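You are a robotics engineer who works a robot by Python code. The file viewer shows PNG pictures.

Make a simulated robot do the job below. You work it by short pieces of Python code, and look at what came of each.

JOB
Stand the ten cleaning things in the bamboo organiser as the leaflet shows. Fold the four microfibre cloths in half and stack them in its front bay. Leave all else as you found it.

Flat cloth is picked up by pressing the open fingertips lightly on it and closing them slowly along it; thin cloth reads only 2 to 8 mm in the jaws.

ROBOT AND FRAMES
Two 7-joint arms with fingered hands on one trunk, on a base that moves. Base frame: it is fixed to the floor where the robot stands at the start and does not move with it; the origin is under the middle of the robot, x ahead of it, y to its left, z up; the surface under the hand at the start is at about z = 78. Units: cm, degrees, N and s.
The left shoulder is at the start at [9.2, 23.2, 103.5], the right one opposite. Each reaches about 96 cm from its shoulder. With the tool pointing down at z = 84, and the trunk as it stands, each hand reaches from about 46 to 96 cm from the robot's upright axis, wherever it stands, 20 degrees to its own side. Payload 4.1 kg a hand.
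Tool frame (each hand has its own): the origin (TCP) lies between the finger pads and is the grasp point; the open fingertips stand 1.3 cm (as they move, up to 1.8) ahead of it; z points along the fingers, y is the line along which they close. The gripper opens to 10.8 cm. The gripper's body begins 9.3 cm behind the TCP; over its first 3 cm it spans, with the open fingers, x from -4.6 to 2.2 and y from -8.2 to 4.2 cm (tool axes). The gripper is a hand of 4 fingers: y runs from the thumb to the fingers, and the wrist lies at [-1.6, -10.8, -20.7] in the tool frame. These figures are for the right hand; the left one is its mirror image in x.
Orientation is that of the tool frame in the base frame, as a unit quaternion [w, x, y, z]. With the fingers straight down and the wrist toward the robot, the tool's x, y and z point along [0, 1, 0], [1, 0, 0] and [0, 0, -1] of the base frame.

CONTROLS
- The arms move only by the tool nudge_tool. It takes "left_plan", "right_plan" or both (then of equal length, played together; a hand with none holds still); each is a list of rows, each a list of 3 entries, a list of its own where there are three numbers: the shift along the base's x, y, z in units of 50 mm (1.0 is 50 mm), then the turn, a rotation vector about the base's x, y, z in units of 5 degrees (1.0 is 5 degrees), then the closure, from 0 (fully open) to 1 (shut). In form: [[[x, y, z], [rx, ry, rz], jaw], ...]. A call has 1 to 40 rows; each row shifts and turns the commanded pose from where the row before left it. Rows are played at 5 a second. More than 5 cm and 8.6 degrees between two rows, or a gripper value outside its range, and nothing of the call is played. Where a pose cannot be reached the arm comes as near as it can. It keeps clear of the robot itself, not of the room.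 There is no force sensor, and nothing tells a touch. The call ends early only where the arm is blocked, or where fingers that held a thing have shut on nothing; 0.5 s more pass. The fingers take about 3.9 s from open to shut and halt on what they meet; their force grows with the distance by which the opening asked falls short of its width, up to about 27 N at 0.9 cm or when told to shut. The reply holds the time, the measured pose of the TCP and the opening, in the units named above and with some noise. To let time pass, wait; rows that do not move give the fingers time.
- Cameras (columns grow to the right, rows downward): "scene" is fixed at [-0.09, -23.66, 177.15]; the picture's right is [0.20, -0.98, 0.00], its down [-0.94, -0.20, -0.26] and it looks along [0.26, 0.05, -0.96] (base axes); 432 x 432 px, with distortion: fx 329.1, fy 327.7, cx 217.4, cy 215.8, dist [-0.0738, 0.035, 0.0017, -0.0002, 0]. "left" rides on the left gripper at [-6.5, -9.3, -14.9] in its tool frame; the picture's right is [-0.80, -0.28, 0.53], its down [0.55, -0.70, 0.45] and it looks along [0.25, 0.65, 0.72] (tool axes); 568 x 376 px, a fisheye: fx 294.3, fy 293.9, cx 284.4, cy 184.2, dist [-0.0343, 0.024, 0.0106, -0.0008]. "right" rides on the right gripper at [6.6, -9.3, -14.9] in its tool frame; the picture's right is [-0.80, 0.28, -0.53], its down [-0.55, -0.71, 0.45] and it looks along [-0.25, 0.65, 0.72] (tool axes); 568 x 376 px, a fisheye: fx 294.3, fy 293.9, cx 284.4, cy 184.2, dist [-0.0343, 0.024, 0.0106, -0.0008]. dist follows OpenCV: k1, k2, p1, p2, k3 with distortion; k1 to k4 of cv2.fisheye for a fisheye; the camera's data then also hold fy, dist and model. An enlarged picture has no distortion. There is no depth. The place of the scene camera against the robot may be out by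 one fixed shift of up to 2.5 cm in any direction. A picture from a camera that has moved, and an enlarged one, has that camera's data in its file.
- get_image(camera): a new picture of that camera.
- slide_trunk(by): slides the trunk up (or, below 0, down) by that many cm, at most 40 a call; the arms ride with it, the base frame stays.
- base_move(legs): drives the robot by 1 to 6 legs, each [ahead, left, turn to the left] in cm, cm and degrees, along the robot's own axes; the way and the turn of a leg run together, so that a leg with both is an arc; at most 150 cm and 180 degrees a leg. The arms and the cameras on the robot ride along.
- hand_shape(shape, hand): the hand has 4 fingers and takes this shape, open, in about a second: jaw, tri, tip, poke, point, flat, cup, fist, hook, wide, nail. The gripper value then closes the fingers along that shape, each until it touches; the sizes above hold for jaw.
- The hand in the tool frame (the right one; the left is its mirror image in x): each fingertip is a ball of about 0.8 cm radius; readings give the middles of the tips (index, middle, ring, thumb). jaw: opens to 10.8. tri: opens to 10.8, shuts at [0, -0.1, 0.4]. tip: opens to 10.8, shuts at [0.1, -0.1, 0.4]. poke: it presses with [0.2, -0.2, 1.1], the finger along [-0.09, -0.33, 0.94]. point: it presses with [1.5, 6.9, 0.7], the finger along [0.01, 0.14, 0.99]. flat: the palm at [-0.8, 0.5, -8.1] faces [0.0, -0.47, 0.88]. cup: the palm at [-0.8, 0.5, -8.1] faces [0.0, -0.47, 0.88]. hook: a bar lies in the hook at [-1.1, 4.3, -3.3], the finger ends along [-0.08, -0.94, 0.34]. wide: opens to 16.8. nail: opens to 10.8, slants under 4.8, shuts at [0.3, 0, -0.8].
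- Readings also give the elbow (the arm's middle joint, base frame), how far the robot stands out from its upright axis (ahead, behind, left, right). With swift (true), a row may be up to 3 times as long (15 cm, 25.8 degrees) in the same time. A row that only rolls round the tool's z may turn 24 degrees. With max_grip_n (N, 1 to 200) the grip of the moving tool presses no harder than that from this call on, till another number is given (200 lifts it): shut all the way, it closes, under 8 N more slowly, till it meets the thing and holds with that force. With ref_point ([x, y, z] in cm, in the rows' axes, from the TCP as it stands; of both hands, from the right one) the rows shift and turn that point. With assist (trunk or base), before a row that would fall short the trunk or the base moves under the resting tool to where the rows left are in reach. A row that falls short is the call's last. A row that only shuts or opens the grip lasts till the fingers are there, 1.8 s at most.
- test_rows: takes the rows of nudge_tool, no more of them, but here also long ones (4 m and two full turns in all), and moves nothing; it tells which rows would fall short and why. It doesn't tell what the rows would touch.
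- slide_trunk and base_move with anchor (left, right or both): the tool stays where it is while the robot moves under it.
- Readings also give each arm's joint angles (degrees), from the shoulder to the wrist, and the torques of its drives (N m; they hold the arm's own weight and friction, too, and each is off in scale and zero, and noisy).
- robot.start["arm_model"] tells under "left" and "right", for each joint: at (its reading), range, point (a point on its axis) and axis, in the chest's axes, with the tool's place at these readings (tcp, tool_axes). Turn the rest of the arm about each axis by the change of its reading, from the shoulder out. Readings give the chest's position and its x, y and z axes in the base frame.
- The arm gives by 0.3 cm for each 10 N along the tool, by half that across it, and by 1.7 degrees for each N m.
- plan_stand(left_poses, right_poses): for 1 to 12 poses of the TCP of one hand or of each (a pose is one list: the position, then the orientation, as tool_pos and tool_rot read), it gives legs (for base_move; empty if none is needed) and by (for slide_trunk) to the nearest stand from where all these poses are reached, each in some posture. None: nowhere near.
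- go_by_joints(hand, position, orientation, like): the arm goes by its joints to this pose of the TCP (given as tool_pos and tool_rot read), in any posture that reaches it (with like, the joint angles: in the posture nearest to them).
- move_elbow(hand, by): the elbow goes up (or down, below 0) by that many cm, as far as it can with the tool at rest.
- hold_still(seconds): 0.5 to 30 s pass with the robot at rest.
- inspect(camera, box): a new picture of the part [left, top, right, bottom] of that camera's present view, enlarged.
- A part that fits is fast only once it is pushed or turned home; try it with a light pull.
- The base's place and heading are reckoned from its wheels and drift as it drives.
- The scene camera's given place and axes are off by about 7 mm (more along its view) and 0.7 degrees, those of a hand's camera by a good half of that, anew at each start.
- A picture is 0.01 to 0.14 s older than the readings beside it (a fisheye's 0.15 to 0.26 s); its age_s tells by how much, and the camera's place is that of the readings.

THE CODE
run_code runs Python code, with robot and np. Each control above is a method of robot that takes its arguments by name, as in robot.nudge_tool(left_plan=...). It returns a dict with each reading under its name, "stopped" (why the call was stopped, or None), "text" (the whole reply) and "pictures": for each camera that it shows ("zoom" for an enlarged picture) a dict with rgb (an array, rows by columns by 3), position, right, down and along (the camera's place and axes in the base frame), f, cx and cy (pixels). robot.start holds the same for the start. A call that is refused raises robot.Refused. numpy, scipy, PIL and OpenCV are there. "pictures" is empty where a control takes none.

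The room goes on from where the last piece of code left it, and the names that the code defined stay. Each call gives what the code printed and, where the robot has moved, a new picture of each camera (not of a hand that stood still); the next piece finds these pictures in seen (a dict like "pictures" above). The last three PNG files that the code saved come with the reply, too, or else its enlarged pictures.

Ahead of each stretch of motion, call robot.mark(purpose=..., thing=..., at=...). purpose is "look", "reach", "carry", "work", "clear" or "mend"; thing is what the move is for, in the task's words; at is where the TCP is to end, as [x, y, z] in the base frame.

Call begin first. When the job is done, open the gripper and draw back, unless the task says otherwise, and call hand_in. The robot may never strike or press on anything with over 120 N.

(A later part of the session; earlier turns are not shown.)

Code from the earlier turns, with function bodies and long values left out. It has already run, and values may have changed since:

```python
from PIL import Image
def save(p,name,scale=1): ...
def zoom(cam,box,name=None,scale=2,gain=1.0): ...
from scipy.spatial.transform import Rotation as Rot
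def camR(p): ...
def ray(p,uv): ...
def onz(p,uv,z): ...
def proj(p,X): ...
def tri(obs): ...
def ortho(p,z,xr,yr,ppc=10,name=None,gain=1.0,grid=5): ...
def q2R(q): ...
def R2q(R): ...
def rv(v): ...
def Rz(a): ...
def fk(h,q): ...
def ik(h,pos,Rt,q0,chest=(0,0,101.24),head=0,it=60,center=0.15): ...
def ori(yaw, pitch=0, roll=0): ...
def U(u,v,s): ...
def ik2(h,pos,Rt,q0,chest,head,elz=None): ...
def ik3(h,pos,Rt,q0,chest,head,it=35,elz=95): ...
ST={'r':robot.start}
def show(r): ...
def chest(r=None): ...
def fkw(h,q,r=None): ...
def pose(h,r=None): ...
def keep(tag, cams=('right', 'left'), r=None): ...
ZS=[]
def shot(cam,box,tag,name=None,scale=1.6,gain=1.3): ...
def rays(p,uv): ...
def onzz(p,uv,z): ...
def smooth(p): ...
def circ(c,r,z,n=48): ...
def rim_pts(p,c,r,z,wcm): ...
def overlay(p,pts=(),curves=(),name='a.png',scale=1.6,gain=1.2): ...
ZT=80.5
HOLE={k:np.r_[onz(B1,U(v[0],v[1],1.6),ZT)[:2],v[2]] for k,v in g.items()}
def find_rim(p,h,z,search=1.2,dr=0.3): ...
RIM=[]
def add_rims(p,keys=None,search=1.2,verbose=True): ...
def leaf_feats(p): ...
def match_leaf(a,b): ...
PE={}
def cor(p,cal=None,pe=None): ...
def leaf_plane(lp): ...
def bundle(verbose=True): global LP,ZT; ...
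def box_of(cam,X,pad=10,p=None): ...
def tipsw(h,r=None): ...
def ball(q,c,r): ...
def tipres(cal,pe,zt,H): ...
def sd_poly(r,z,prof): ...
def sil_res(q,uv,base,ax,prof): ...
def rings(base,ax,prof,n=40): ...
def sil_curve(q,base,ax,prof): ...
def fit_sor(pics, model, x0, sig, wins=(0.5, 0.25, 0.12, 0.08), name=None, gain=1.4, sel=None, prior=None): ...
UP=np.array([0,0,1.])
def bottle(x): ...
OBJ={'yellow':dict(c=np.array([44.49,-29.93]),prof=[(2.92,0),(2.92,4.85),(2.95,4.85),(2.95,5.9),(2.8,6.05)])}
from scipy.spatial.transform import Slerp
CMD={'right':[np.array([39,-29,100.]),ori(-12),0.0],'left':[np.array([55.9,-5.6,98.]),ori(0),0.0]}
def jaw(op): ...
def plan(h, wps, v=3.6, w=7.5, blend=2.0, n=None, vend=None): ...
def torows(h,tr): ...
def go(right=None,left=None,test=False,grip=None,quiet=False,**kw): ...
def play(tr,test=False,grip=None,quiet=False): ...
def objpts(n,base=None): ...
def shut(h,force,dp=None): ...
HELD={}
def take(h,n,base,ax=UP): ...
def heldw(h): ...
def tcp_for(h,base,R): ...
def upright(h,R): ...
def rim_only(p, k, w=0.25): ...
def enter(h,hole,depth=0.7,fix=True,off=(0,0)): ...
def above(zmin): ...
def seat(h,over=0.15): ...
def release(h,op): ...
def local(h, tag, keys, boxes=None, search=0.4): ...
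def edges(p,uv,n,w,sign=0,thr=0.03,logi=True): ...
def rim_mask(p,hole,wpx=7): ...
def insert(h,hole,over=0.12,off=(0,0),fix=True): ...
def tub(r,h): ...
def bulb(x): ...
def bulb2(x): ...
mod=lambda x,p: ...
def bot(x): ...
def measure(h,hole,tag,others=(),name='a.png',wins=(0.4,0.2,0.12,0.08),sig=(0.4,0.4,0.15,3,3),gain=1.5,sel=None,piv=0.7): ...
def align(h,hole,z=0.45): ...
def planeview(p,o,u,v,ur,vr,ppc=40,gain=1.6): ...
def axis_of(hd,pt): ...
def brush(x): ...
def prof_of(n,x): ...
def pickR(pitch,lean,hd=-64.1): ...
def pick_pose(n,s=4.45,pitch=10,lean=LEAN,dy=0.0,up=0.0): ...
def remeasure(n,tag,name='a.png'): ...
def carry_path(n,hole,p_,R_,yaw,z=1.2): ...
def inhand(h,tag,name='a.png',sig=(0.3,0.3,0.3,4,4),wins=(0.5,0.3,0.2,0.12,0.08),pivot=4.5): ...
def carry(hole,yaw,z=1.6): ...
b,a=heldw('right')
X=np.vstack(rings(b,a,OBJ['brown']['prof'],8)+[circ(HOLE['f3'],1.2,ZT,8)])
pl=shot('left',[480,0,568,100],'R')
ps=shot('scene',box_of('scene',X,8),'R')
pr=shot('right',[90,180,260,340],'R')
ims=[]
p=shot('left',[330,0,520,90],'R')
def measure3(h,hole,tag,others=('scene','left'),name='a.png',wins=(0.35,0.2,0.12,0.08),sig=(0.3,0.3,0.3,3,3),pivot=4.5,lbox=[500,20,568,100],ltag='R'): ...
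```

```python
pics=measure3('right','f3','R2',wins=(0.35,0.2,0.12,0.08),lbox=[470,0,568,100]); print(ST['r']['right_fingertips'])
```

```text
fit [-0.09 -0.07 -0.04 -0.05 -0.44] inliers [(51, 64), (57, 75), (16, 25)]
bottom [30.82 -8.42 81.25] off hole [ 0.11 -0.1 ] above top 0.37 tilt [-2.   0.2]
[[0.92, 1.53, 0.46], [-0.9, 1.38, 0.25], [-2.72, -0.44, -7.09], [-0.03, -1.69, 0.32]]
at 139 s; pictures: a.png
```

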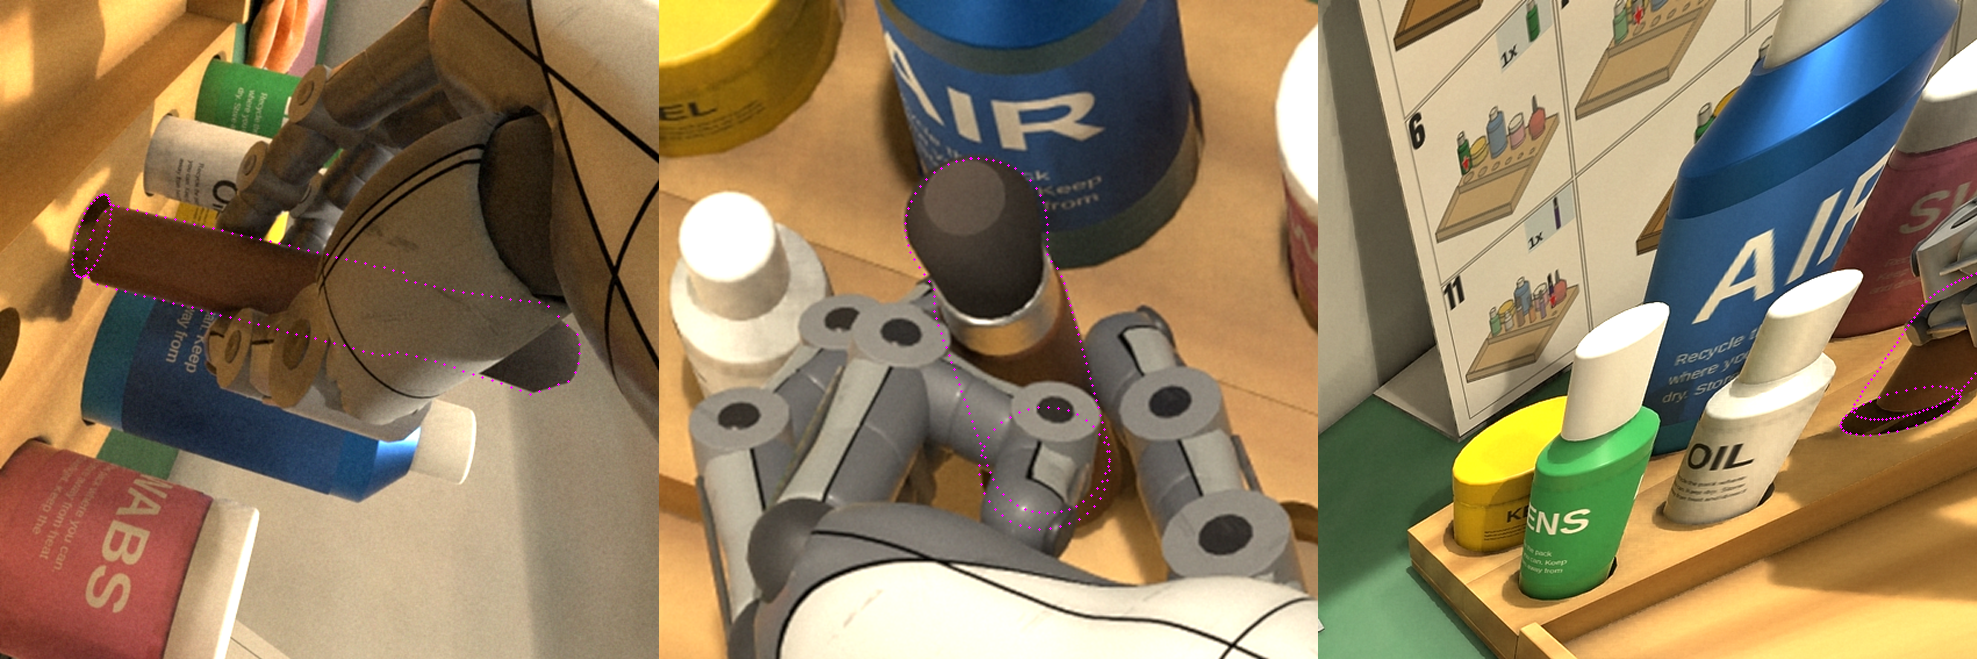

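```python
def multi(h,pics,hole,depths=(-0.8,-0.5,-0.25,0,0.25,0.5),pivot=4.5,name='a.png',tilts=(0,),wins=(0.2,0.12,0.08)):
    b,a=heldw(h); prof=OBJ[HELD[h]['n']]['prof']; Hh=HOLE[hole]; d=b+a*pivot-cor(pics[0])['position']; d/=np.linalg.norm(d)
    def model(x,p):
        a2=rv([x[3],x[4],0])@a; pf=prof if (p is None or p['cam']!='left') else prof[:2]+[(prof[1][0],3.0)]
        return b+x[:3]+(a-a2)*pivot,a2,pf
    import io,contextlib; best=None; t_ax=np.cross(UP,d); t_ax/=np.linalg.norm(t_ax)
    for s in depths:
      for t in tilts:
        with contextlib.redirect_stdout(io.StringIO()):
            x=fit_sor(pics,model,np.r_[d*s,t_ax[:2]*t],(0.6,0.6,0.4,5,5),wins=wins,prior=np.zeros(5))
        sc=[]
        for p in pics:
            q=cor(p); m=model(x,p); uv,n=sil_curve(q,*m); e,ok=edges(p,uv,n,2,0,0.035); sc.append(int((ok&(np.linalg.norm(e-uv,axis=1)<1.3)).sum()))
        m=model(x,None); print(s,t,'->',m[0],np.degrees(m[1][:2]).round(1),sc)
        if best is None or sum(sc)>best[0]: best=(sum(sc),x)
    x=best[1]; b2,a2,_=model(x,None); take(h,HELD[h]['n'],b2,a2); ims=[]; s=660 if len(pics)==3 else 850
    for pp in pics:
        q=cor(pp); ims.append(overlay(pp,[proj(q,circ(Hh,Hh[2],ZT,40)),sil_curve(q,*model(x,pp))[0]],[],None,s/pp['rgb'].shape[0],1.7)[:s-1,:s-1])
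    Image.fromarray(np.hstack(ims)).save(name)
    print('bottom',b2,'off hole',b2[:2]-Hh[:2],'above top',round(b2[2]-ZT,2),'tilt',np.degrees(a2[:2]).round(1))
multi('right',pics,'f3',depths=(-0.8,-0.5,-0.25,0),tilts=(0,3))
```

```text
-0.8 0 -> [30.35 -8.88 81.39] [-2.1  0.8] [32, 24, 13]
-0.8 3 -> [30.1  -9.2  81.33] [0.5 3.7] [42, 21, 9]
-0.5 0 -> [30.51 -8.75 81.36] [-1.   1.7] [40, 38, 34]
-0.5 3 -> [30.35 -8.89 81.36] [-0.   2.7] [36, 39, 13]
-0.25 0 -> [30.5  -8.75 81.36] [-0.8  2. ] [45, 42, 35]
-0.25 3 -> [30.5  -8.76 81.36] [-0.8  2.1] [46, 43, 34]
0 0 -> [30.78 -8.45 81.25] [-1.9  0.4] [46, 47, 18]
0 3 -> [30.64 -8.58 81.33] [-0.1  1.7] [43, 36, 16]
bottom [30.5  -8.76 81.36] off hole [-0.21 -0.44] above top 0.49 tilt [-0.8  2.1]
at 139 s; pictures: a.png
```

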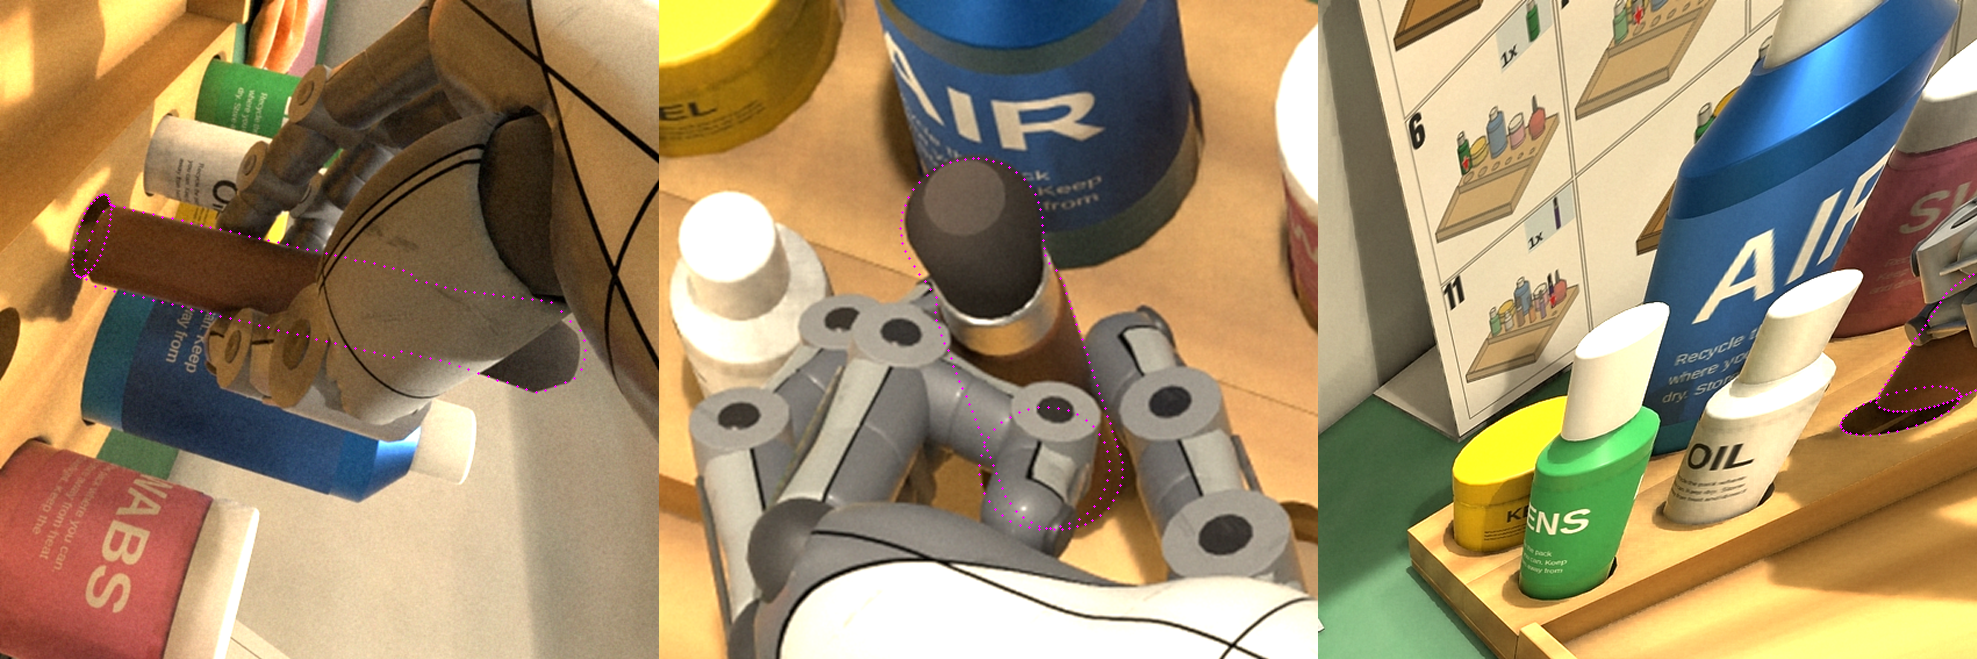

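```python
import io,contextlib
def multi(h,pics,hole,depths=(-0.5,-0.25,0,0.25,0.5),pivot=4.5,name='a.png',tilts=(0,),wins=(0.2,0.12,0.08),size=0.03,verbose=False):
    b,a=heldw(h); n_=HELD[h]['n']; prof=OBJ[n_]['prof']; Hh=HOLE[hole]; d=b+a*pivot-cor(pics[0])['position']; d/=np.linalg.norm(d)
    def model(x,p):
        a2=rv([x[3],x[4],0])@a; pf=[(r*(1+x[5]),z*(1+x[6])) for r,z in prof]
        if p is not None and p['cam']=='left': pf=pf[:2]+[(pf[1][0],3.0)]
        return b+x[:3]+(a-a2)*pivot,a2,pf
    best=None; t_ax=np.cross(UP,d); t_ax/=np.linalg.norm(t_ax)
    for s in depths:
      for t in tilts:
        with contextlib.redirect_stdout(io.StringIO()):
            x=fit_sor(pics,model,np.r_[d*s,t_ax[:2]*t,s/19,s/38],(0.6,0.6,0.4,5,5,size,size/2),wins=wins,prior=np.zeros(7))
        sc=[]
        for p in pics:
            q=cor(p); m=model(x,p); uv,n=sil_curve(q,*m); e,ok=edges(p,uv,n,2,0,0.035); sc.append(int((ok&(np.linalg.norm(e-uv,axis=1)<1.3)).sum()))
        m=model(x,None)
        if verbose: print(s,t,'->',m[0],np.degrees(m[1][:2]).round(1),x[5:].round(3),sc)
        if best is None or sum(sc)>best[0]: best=(sum(sc),x,sc)
    x=best[1]; b2,a2,pf=model(x,None); take(h,n_,b2,a2); ims=[]; s=660 if len(pics)==3 else 850
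    for pp in pics:
        q=cor(pp); ims.append(overlay(pp,[proj(q,circ(Hh,Hh[2],ZT,40)),sil_curve(q,*model(x,pp))[0]],[],None,s/pp['rgb'].shape[0],1.7)[:s-1,:s-1])
    OBJ[n_]['prof']=pf; Image.fromarray(np.hstack(ims)).save(name)
    print('bottom',b2,'off hole',b2[:2]-Hh[:2],'above top',round(b2[2]-ZT,2),'tilt',np.degrees(a2[:2]).round(1),'r',round(pf[1][0],3),'len',round(pf[-1][1],2),best[2])
def views(h,hole,tag,lbox=[470,0,568,100],ltag='R'):
    b,a=heldw(h); prof=OBJ[HELD[h]['n']]['prof']; Hh=HOLE[hole]; X=np.vstack(rings(b,a,prof,8)+[circ(Hh,Hh[2],ZT,8)])
    pics=[shot(h,box_of(h,X,14),tag),shot('scene',box_of('scene',X,6),'B')]
    if lbox is not None: pics.append(shot('left',lbox if lbox!='auto' else box_of('left',X,6),ltag))
    for pp in pics: rim_mask(pp,hole,4 if pp['cam']==h else 3)
    return pics
multi('right',pics,'f3',depths=(-0.15,0,0.15),verbose=True)
r=align('right','f3',0.45)
local('right','R3',['f4','f5','f6'],search=0.6)
pics=views('right','f3','R3'); multi('right',pics,'f3',depths=(-0.2,0,0.2),size=0.005,name='b.png',verbose=True)
```

```text
-0.15 0 -> [30.29 -8.89 81.36] [0.9 2.8] [-0.04 -0.  ] [54, 57, 15]
0 0 -> [30.5  -8.74 81.34] [-0.3  2. ] [-0.03 -0.  ] [58, 43, 40]
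0.15 0 -> [30.5  -8.73 81.34] [-0.2  2. ] [-0.03 -0.  ] [65, 47, 39]
bottom [30.5  -8.73 81.34] off hole [-0.21 -0.41] above top 0.47 tilt [-0.2  2. ] r 1.087 len 12.77 [65, 47, 39]
t 140.3 right at [30.96 -8.23 86.04] err [ 0.01 -0.06 -0.05] rot err [-0.3 -0.1  0.2] open 1.8 q [ 113   42  -86  126 -147   33 -158] elb [14.5, -52.8, 112.7]
rims ['f4', 'f5'] pose error [ 0.03 -0.03  0.01 -0.01 -0.01 -0.  ]
-0.2 0 -> [30.68 -8.4  81.38] [-0.2  0.5] [-0. -0.] [42, 48, 24]
0 0 -> [30.75 -8.35 81.38] [-0.5  0.2] [ 0. -0.] [42, 50, 44]
0.2 0 -> [30.78 -8.31 81.36] [-0.5  0.1] [0. 0.] [43, 44, 41]
bottom [30.75 -8.35 81.38] off hole [ 0.03 -0.03] above top 0.51 tilt [-0.5  0.2] r 1.091 len 12.76 [42, 50, 44]
at 140 s; pictures: scene, a.png, b.png
```

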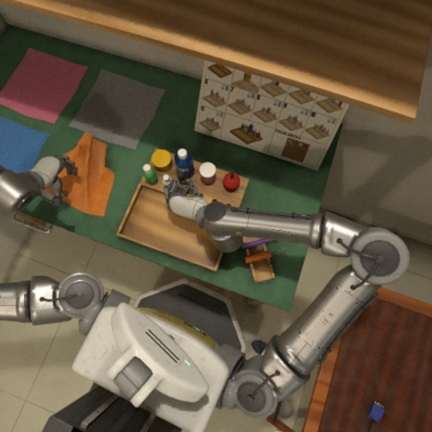

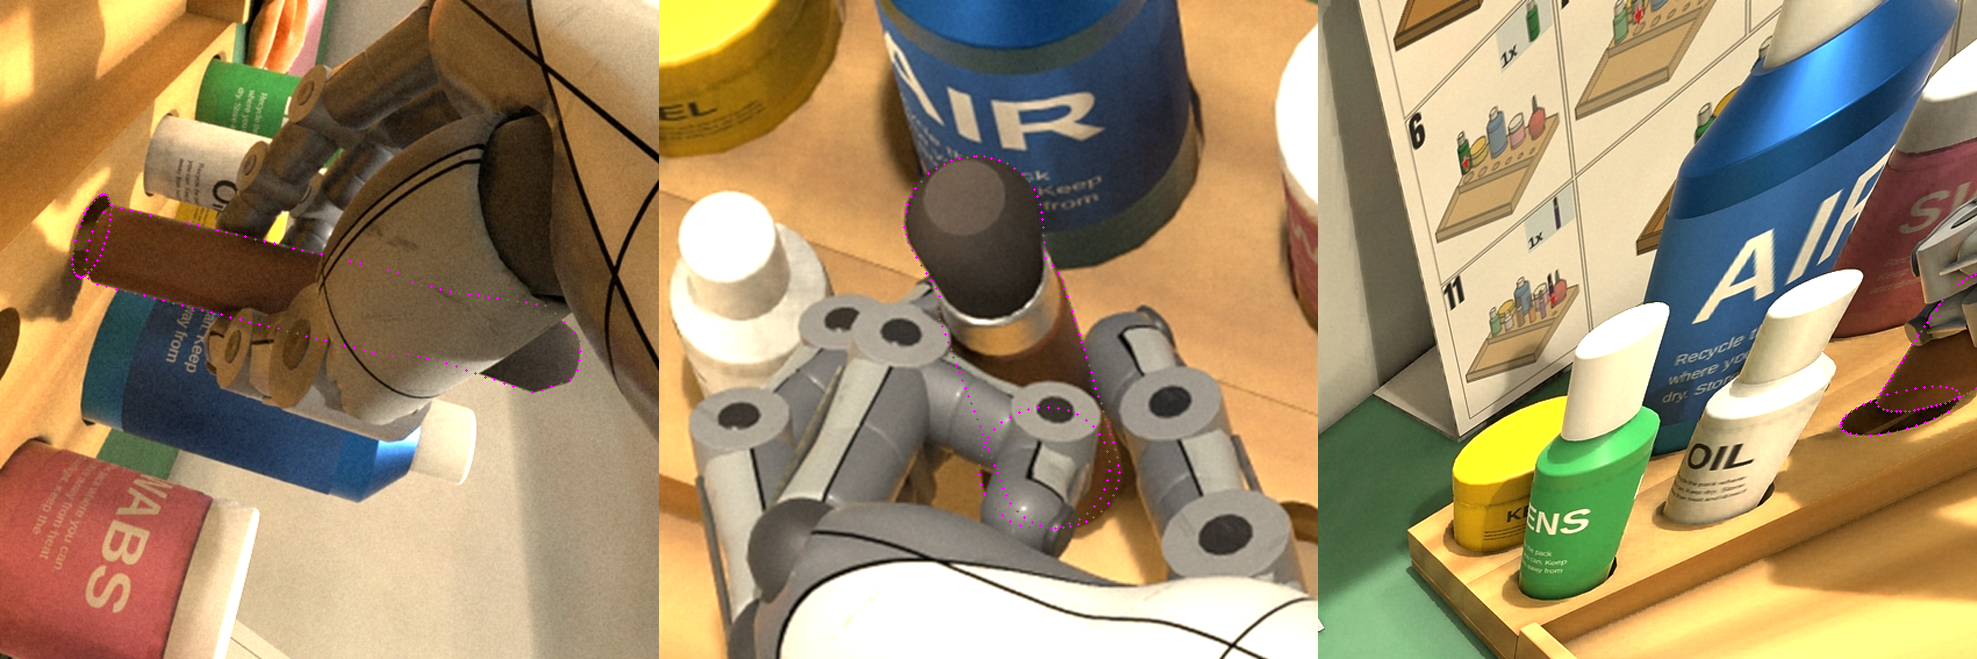

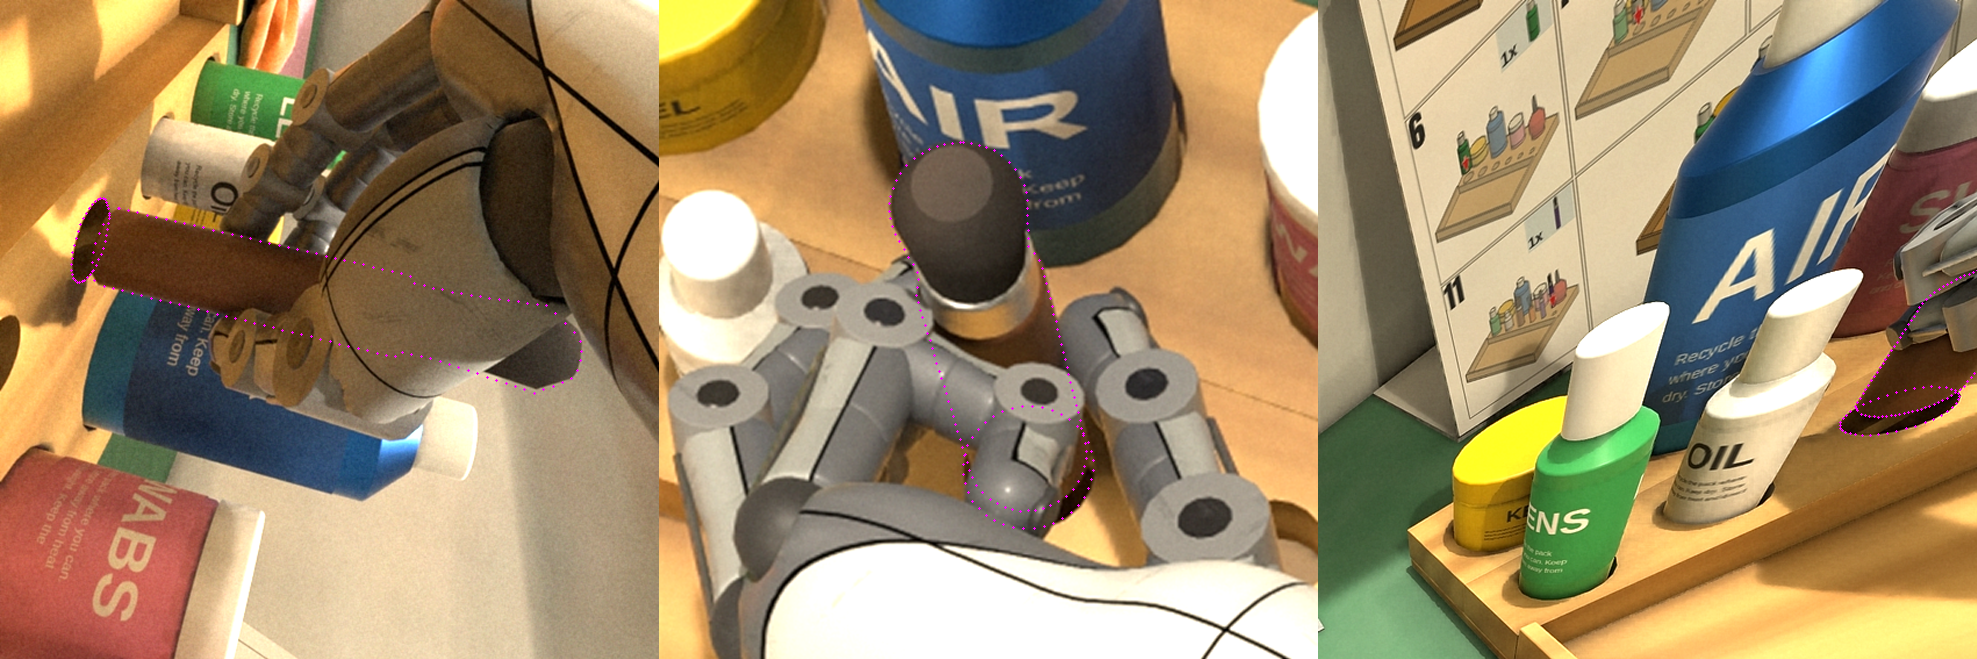

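```python
p_,R_=CMD['right'][:2]; print('camera at seat',p_+R_@[6.6,-9.3,-14.9]-[0,0,2.5],'index',p_+R_@[0.95,1.5,0.4]-[0,0,2.5])
r=enter('right','f3',0.8)
def peek(h,hole,tag,name='a.png'):
    b,a=heldw(h); prof=OBJ[HELD[h]['n']]['prof']; Hh=HOLE[hole]; X=np.vstack(rings(b,a,prof,8)+[circ(Hh,Hh[2],ZT,8)]); ims=[]
    for pp in (shot(h,box_of(h,X,14),tag),shot('scene',box_of('scene',X,6),'B')):
        q=cor(pp); ims.append(overlay(pp,[sil_curve(q,b,a,prof)[0]],[],None,750/pp['rgb'].shape[0],1.7)[:749,:749])
    Image.fromarray(np.hstack(ims)).save(name)
peek('right','f3','R3')
```

```text
camera at seat [ 17.05 -20.7   84.85] index [30.5  -6.68 82.64]
t 141.8 right at [30.95 -8.13 84.69] err [-0.    0.03 -0.09] rot err [-0.1  0.2  0.3] open 1.82 q [ 111   41  -86  127 -149   34 -158] elb [15.2, -52.8, 111.3]
at 142 s; pictures: scene, right, a.png
```

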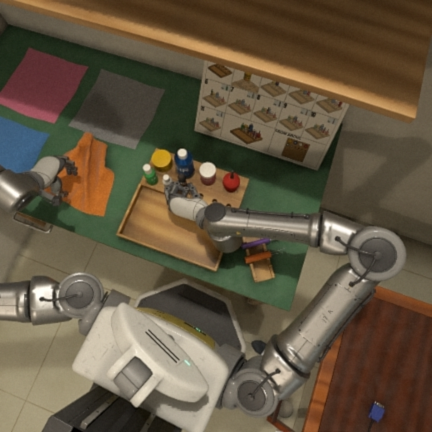

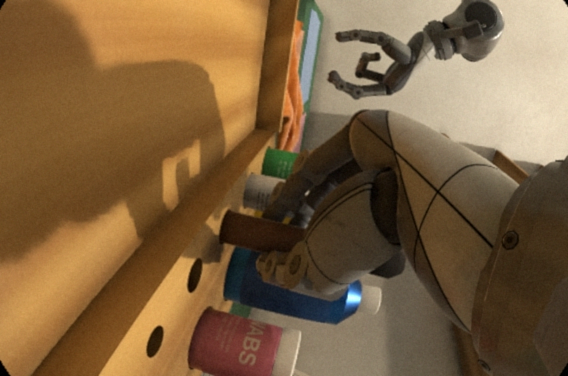

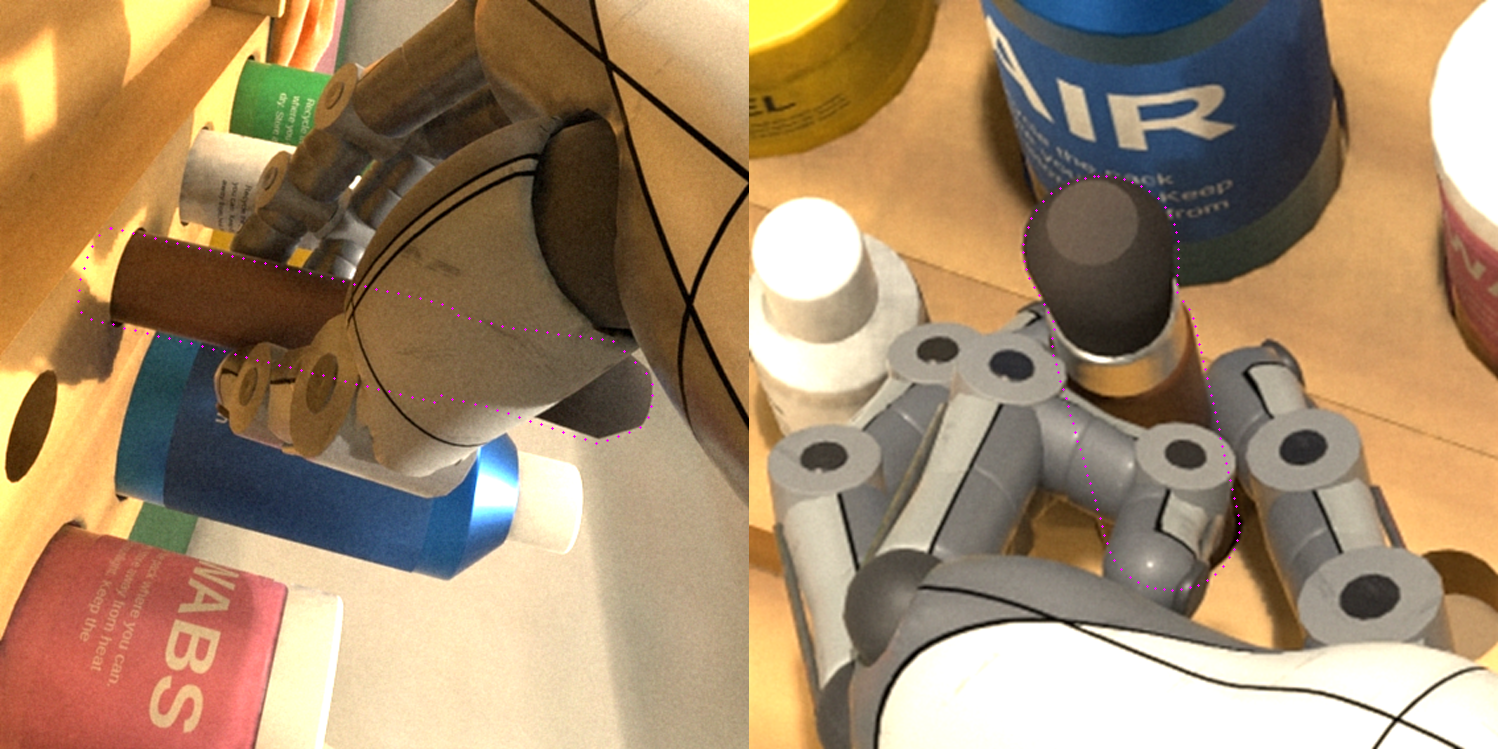

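```python
r=seat('right',0.05)
robot.mark(purpose='clear',thing='brown brush',at=(CMD['right'][0]+[-5,-1,3]).tolist())
r=release('right',2.7)
def back_to(n,op,dy):
    p0,R0=CMD['right'][:2]; zh=R0[:,2].copy(); zh[2]=0; zh/=np.linalg.norm(zh)
    p_,R_=pick_pose(n,s=4.4,dy=dy); S=Slerp([0,1],Rot.from_matrix([R0,R_])); p1=p0-zh*4+[0,0,1.5]; m=0.5*(p1+p_); m[2]=90
    return [(p1,R0,None),(p1-zh*2+[0,-1,3],S(0.1).as_matrix(),None),(m,S(0.55).as_matrix(),None),(p_+[0.5,1,6.5],R_,jaw(op)),(p_+[0,0,3.0],R_,None)],p_
for n in ('orange','p1','p2'): OBJ[n]['b']=OBJ[n]['b']+[-0.02,0.1,0.0]
W,p_=back_to('orange',2.2,0.15)
robot.mark(purpose='reach',thing='orange keycap puller',at=p_.tolist())
r=go(W,blend=1.2,v=3.4)
robot.mark(purpose='look',thing='the last three front holes',at=[25,22,87])
r=go(left=[([25,22,87],ori(-15),None)])
remeasure('orange','S')
```

```text
t 143.3 right at [30.96 -8.16 83.48] err [ 0.01  0.   -0.1 ] rot err [-0.1  0.2  0.3] open 1.82 q [ 109   41  -85  127 -150   35 -158] elb [15.8, -52.9, 110.1]
dtorque [-0.05  0.16  0.16  0.13 -0.02 -0.02  0.  ]
t 144.8 right at [30.96 -8.18 83.49] err [ 0.01 -0.02 -0.09] rot err [-0.1  0.2  0.3] open 2.65 q [ 109   41  -85  127 -150   35 -158] elb [15.8, -52.9, 110.1]
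t 149.7 right at [ 15.67 -34.09  83.22] err [ 0.06 -0.02 -0.12] rot err [-0.1 -0.   0.2] open 2.3 q [  89   96  -91  137  -61   23 -172] elb [-14.0, -74.1, 105.0]
t 150.9 left at [24.97 21.9  86.96] err [-0.03 -0.1  -0.04] rot err [-0.2 -0.1  0. ] open 5.06 q [  87  137  -78  130  -74   56 -167] elb [-13.6, 43.7, 105.8]
fit [ 13.94 -29.69  79.99 -64.04] inliers [(73, 76)]
moved by [ 0.14  0.18 -0.01] -0.014857002375762818
at 151 s; pictures: scene, right, left, a.png
```

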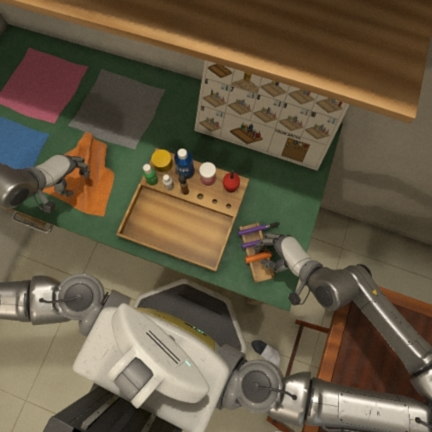

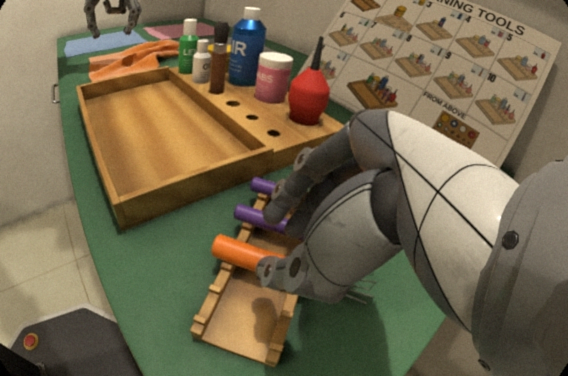

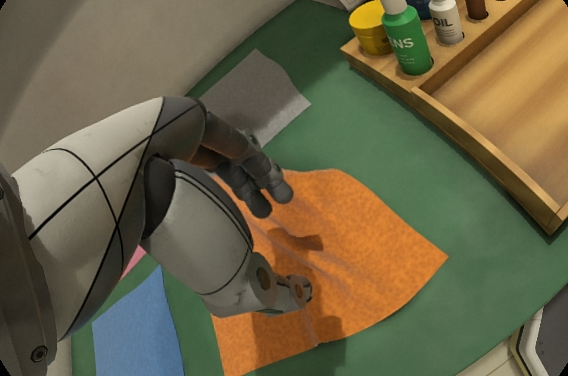

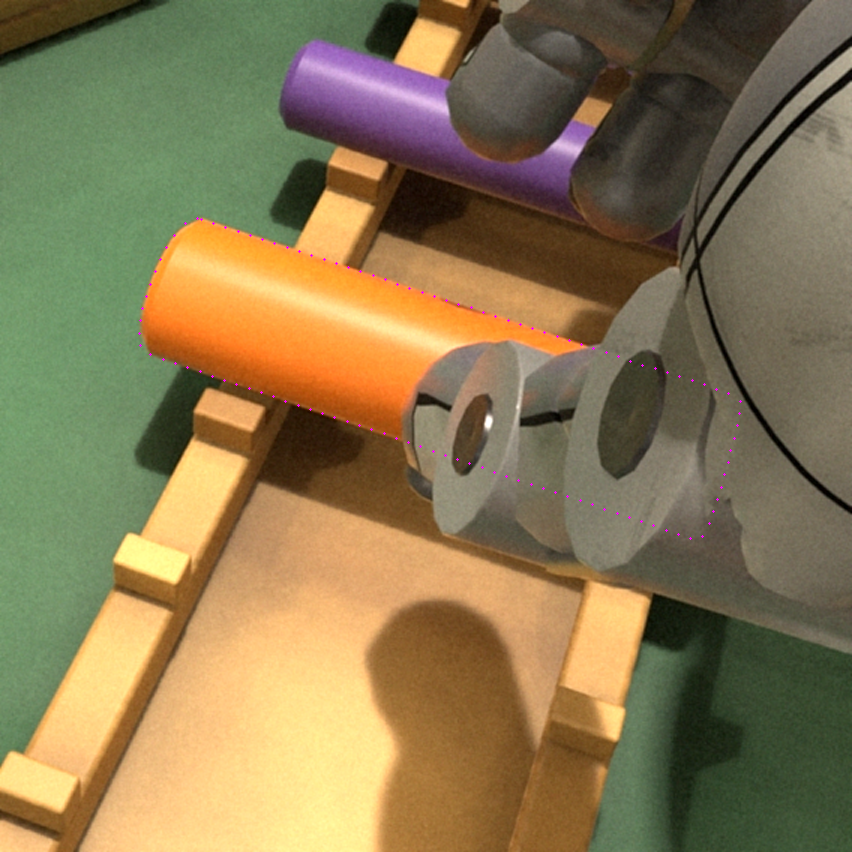

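```python
p=shot('right',[205,80,305,150],'S'); add_rims(p,['f4','f5','f6'],0.6)
p=shot('right',[320,0,550,160],'S'); print(match_leaf(p,ZS[0]),match_leaf(p,ZS[4]))
pl=shot('left',[450,0,568,24],'S','b.png',1.5,1.4); add_rims(pl,['f4','f5','f6'],0.7)
bundle(False); ZF=ZT-1.95; print(ZT,PE[('right','S')],PE.get(('left','S')))
def remeasure(n,tag,name='a.png'):
    o=OBJ[n]; X=np.vstack(rings(o['b'],o['a'],o['prof'],8)); P_=[shot('right',box_of('right',X,14),tag),shot('scene',box_of('scene',X,6),'B')]
    x=fit_sor(P_,lambda x,p:(np.array(x[:3]),axis_of(x[3],0),o['prof']),np.r_[o['b'],o['hd']],[.3,.3,.15,1.5],wins=(0.3,0.2,0.12,0.08),name=name)
    print('moved by',x[:3]-o['b'],x[3]-o['hd']); o['b']=x[:3].copy(); o['hd']=x[3]; o['a']=axis_of(x[3],0)
OBJ['orange']['prof']=prof_of('orange',[0.895,7.46])
remeasure('orange','S')
```

```text
right S [('f4', [30.18, -12.86, 1.01]), ('f5', [29.51, -17.45, 0.81]), ('f6', [28.87, -21.83, 0.81])]
474 322
left S [('f4', [30.08, -13.93, 1.03]), ('f5', [29.37, -18.62, 0.82]), ('f6', [28.68, -23.13, 0.83])]
80.8966529184912 [-0.02 -0.02 -0.06  0.01  0.03 -0.05] [ 0.1   0.1  -0.16  0.21  0.01  0.16]
fit [ 13.75 -29.93  80.24 -64.19] inliers [(71, 75), (111, 111)]
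moved by [-0.19 -0.23  0.25] -0.15407239181088528
at 151 s; pictures: b.png, a.png
```

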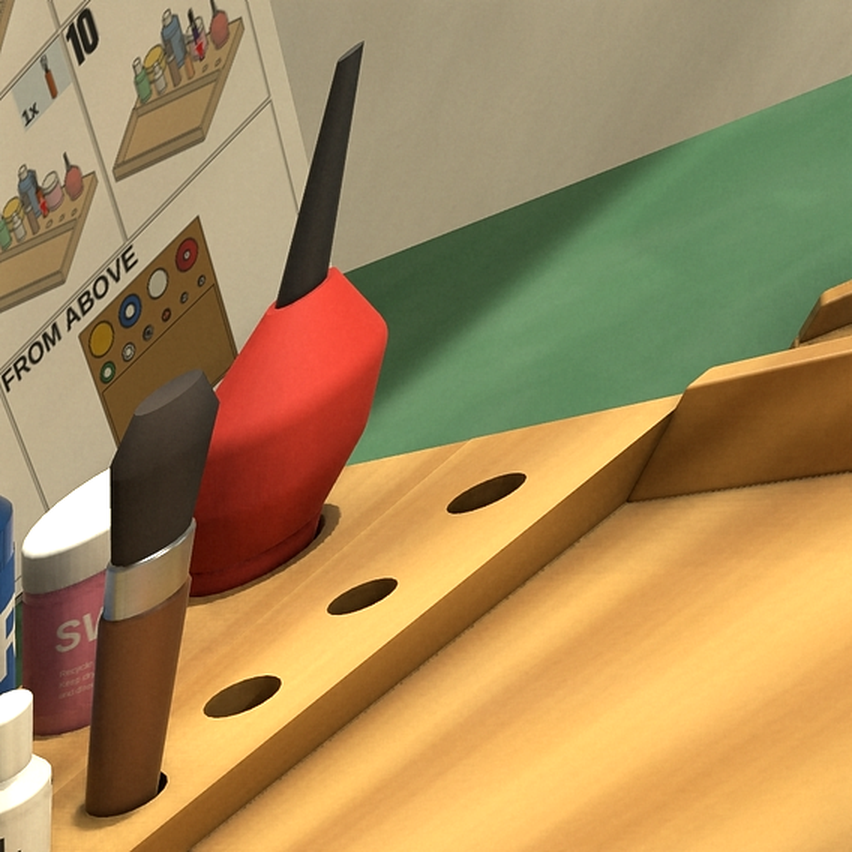

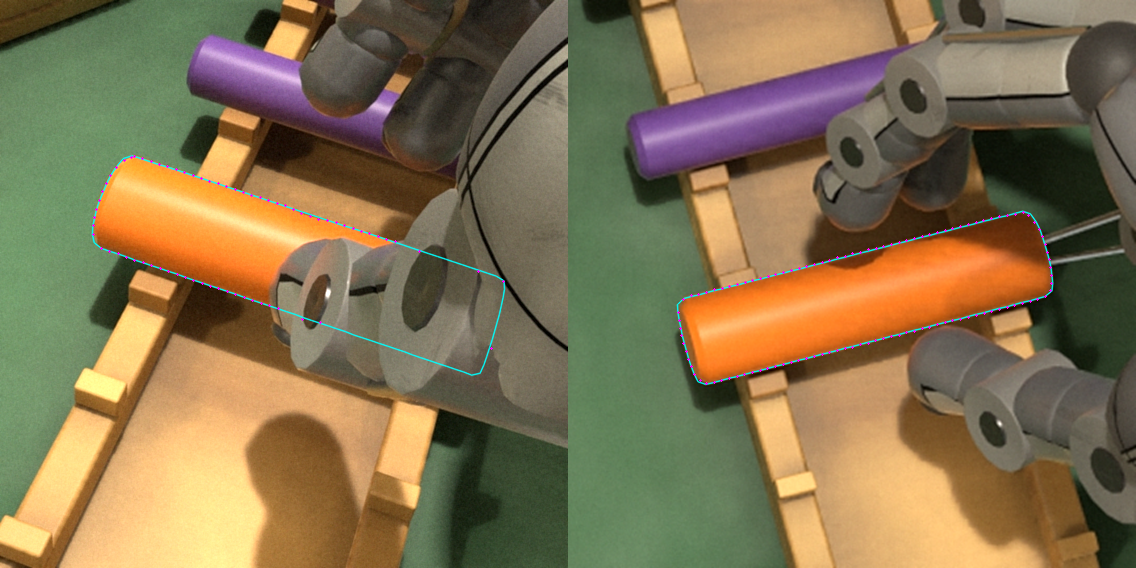

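```python
def grab(n,dy,force=10):
    p_,R_=pick_pose(n,s=4.4,dy=dy)
    r=go([(p_+[0,0,2],R_,None),(p_,R_,None)],v=1.3,blend=0.3)
    r=shut('right',force); take('right',n,OBJ[n]['b'],OBJ[n]['a'])
    b,a=heldw('right'); X=np.vstack(rings(b,a,OBJ[n]['prof'],8)); P_=[shot('right',box_of('right',X,14),'g'),shot('scene',box_of('scene',X,6),'B')]
    e1=np.cross(a,UP); e1/=np.linalg.norm(e1); e2=np.cross(a,e1)
    def model(x,_):
        a2=rv(x[3]*e1+x[4]*e2)@a; return b+x[0]*e1+x[1]*e2+x[2]*a+(a-a2)*4.5,a2,OBJ[n]['prof']
    x=fit_sor(P_,model,np.zeros(5),(.2,.2,.15,3,4),wins=(0.35,0.2,0.12,0.08),name='b.png'); b2,a2,_=model(x,0); take('right',n,b2,a2); print('in hand',HELD['right'])
grab('orange',0.12)
r=carry('f4',102,1.3)
local('right','T',['f5','f6','f4'],search=0.6)
LBOX=[450,0,568,24]
pics=views('right','f4','T',LBOX,'S'); multi('right',pics,'f4',depths=(-0.4,-0.2,0,0.2,0.4),size=0.02,verbose=True)
```

```text
t 152.4 right at [ 15.6  -34.11  80.49] err [ 0.02  0.01 -0.06] rot err [-0.1 -0.   0.3] open 2.3 q [  86   95  -92  137  -65   20 -172] elb [-13.2, -74.3, 104.1]
t 153.7 right at [ 15.58 -34.12  80.52] err [ 0.    0.   -0.03] rot err [-0.1 -0.   0.3] open 1.57 q [  86   95  -92  137  -65   20 -172] elb [-13.2, -74.3, 104.1]
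tips [[0.91, 1.4, 0.42], [-1.03, 1.32, 0.38], [-2.72, -0.67, -6.5], [0.02, -1.51, 0.17]]
fit [ 0.23 -0.19  0.    0.88  0.27] inliers [(68, 71), (90, 92)]
in hand {'n': 'orange', 'b': array([ 3.99, -0.07,  2.24]), 'a': array([-0.88, -0.  , -0.47])}
t 158.9 right at [ 29.82 -13.12  86.75] err [-0.03 -0.09 -0.02] rot err [-0.1  0.2  0.1] open 1.4 q [ 113   50  -86  132 -145   32 -163] elb [11.5, -57.1, 113.2]
rims ['f5', 'f6', 'f4'] pose error [ 0.04  0.1   0.    0.06 -0.01 -0.02]
-0.4 0 -> [ 29.62 -13.4   82.2 ] [1.5 1.3] [-0.01  0.02] [54, 46, 35]
-0.2 0 -> [ 29.82 -13.22  82.12] [0.4 0.1] [0.   0.01] [60, 55, 42]
0 0 -> [ 30.07 -13.    82.09] [-1.7 -1.7] [0.02 0.01] [57, 57, 33]
0.2 0 -> [ 30.13 -12.95  82.07] [-2.2 -2. ] [0.02 0.01] [63, 49, 27]
0.4 0 -> [ 30.28 -12.84  82.02] [-0.1  0.8] [0.02 0.  ] [64, 23, 50]
bottom [ 29.82 -13.22  82.12] off hole [-0.16 -0.13] above top 1.23 tilt [0.4 0.1] r 0.895 len 7.51 [60, 55, 42]
at 159 s; pictures: scene, right, b.png, a.png
```

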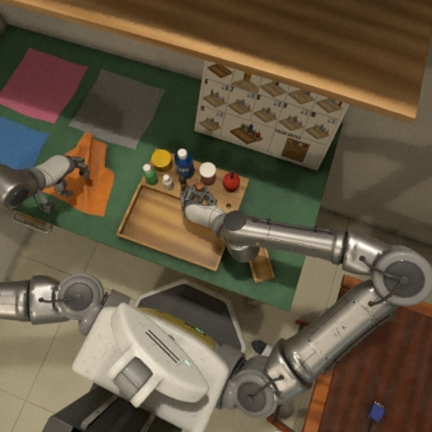

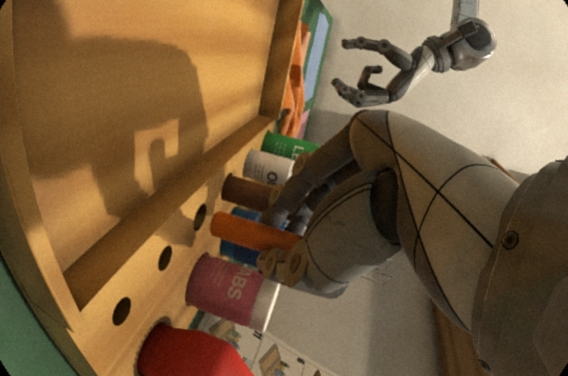

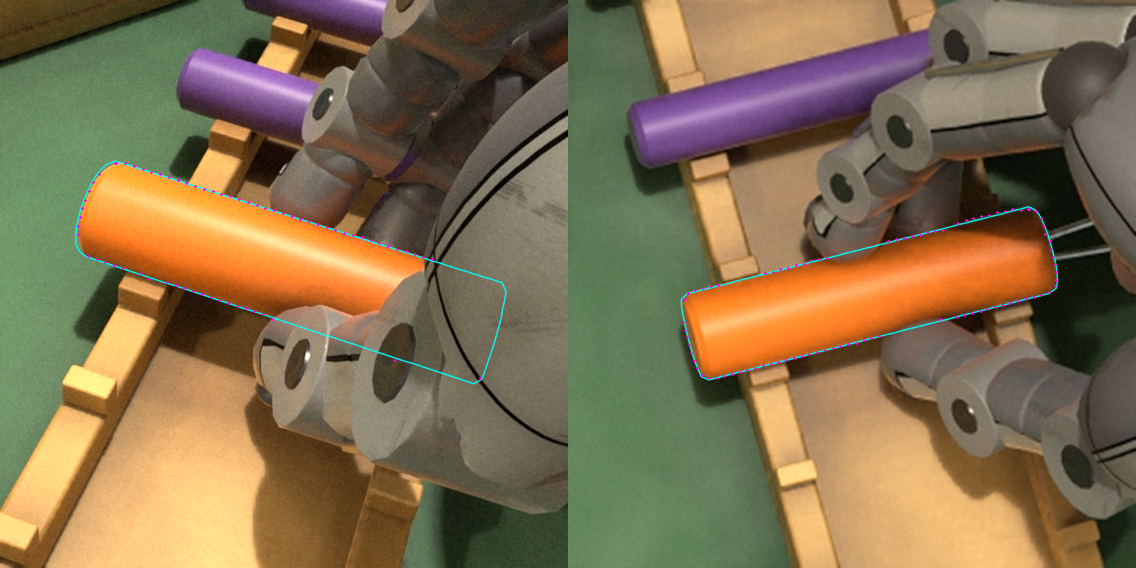

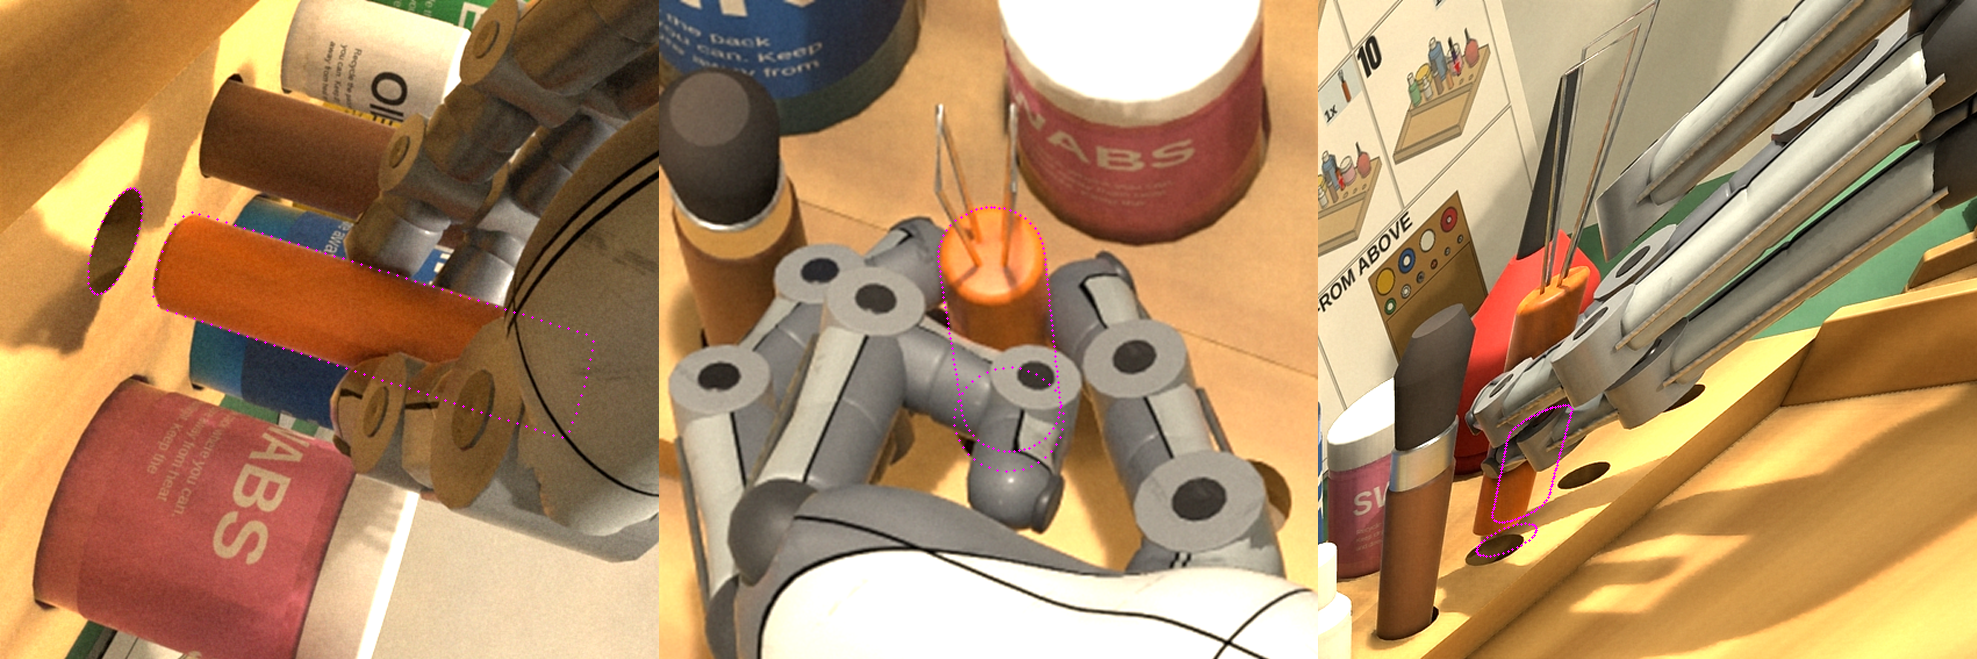

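```python
RIM[:]=[x_ for x_ in RIM if not (x_[0]['tag']=='S' and x_[0]['cam']=='left')]; PE.pop(('left','S'),None)
pl=shot('left',[480,0,540,10],'T','b.png',1.5,1.4); add_rims(pl,['f4','f5'],0.7)
pl=shot('left',LBOX,'T'); add_rims(pl,['f4','f5'],0.7)
bundle(False); ZF=ZT-1.95; print(ZT,PE[('right','T')],PE.get(('left','T')),HOLE['f4'])
LBOX=[480,0,540,10]
pics=views('right','f4','T',LBOX,'T'); multi('right',pics,'f4',depths=(-0.4,-0.2,0,0.2,0.4),size=0.02,verbose=True)
```

```text
left T [('f4', [30.08, -13.09, 1.01]), ('f5', [29.42, -17.64, 0.81])]
left T [('f4', [30.1, -13.1, 1.01]), ('f5', [29.44, -17.66, 0.8])]
80.88326687999916 [ 0.02  0.07  0.    0.02 -0.01  0.  ] [-0.02  0.01 -0.05  0.05  0.04 -0.01] [ 30.  -13.1   1. ]
-0.4 0 -> [ 29.51 -13.54  82.22] [1.7 2.2] [-0.02 -0.01] [65, 22, 10]
-0.2 0 -> [ 29.78 -13.27  82.13] [0.4 0.2] [-0.01  0.02] [60, 58, 10]
0 0 -> [ 29.89 -13.17  82.08] [-0.2 -0.5] [0.   0.01] [56, 52, 5]
0.2 0 -> [ 30.04 -13.04  82.08] [-1.2 -1.3] [ 0.01 -0.01] [52, 50, 46]
0.4 0 -> [ 30.05 -13.05  82.08] [-1.2 -1.2] [ 0.01 -0.  ] [58, 46, 44]
bottom [ 30.04 -13.04  82.08] off hole [0.05 0.05] above top 1.19 tilt [-1.2 -1.3] r 0.907 len 7.48 [52, 50, 46]
at 159 s; pictures: b.png, a.png
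```

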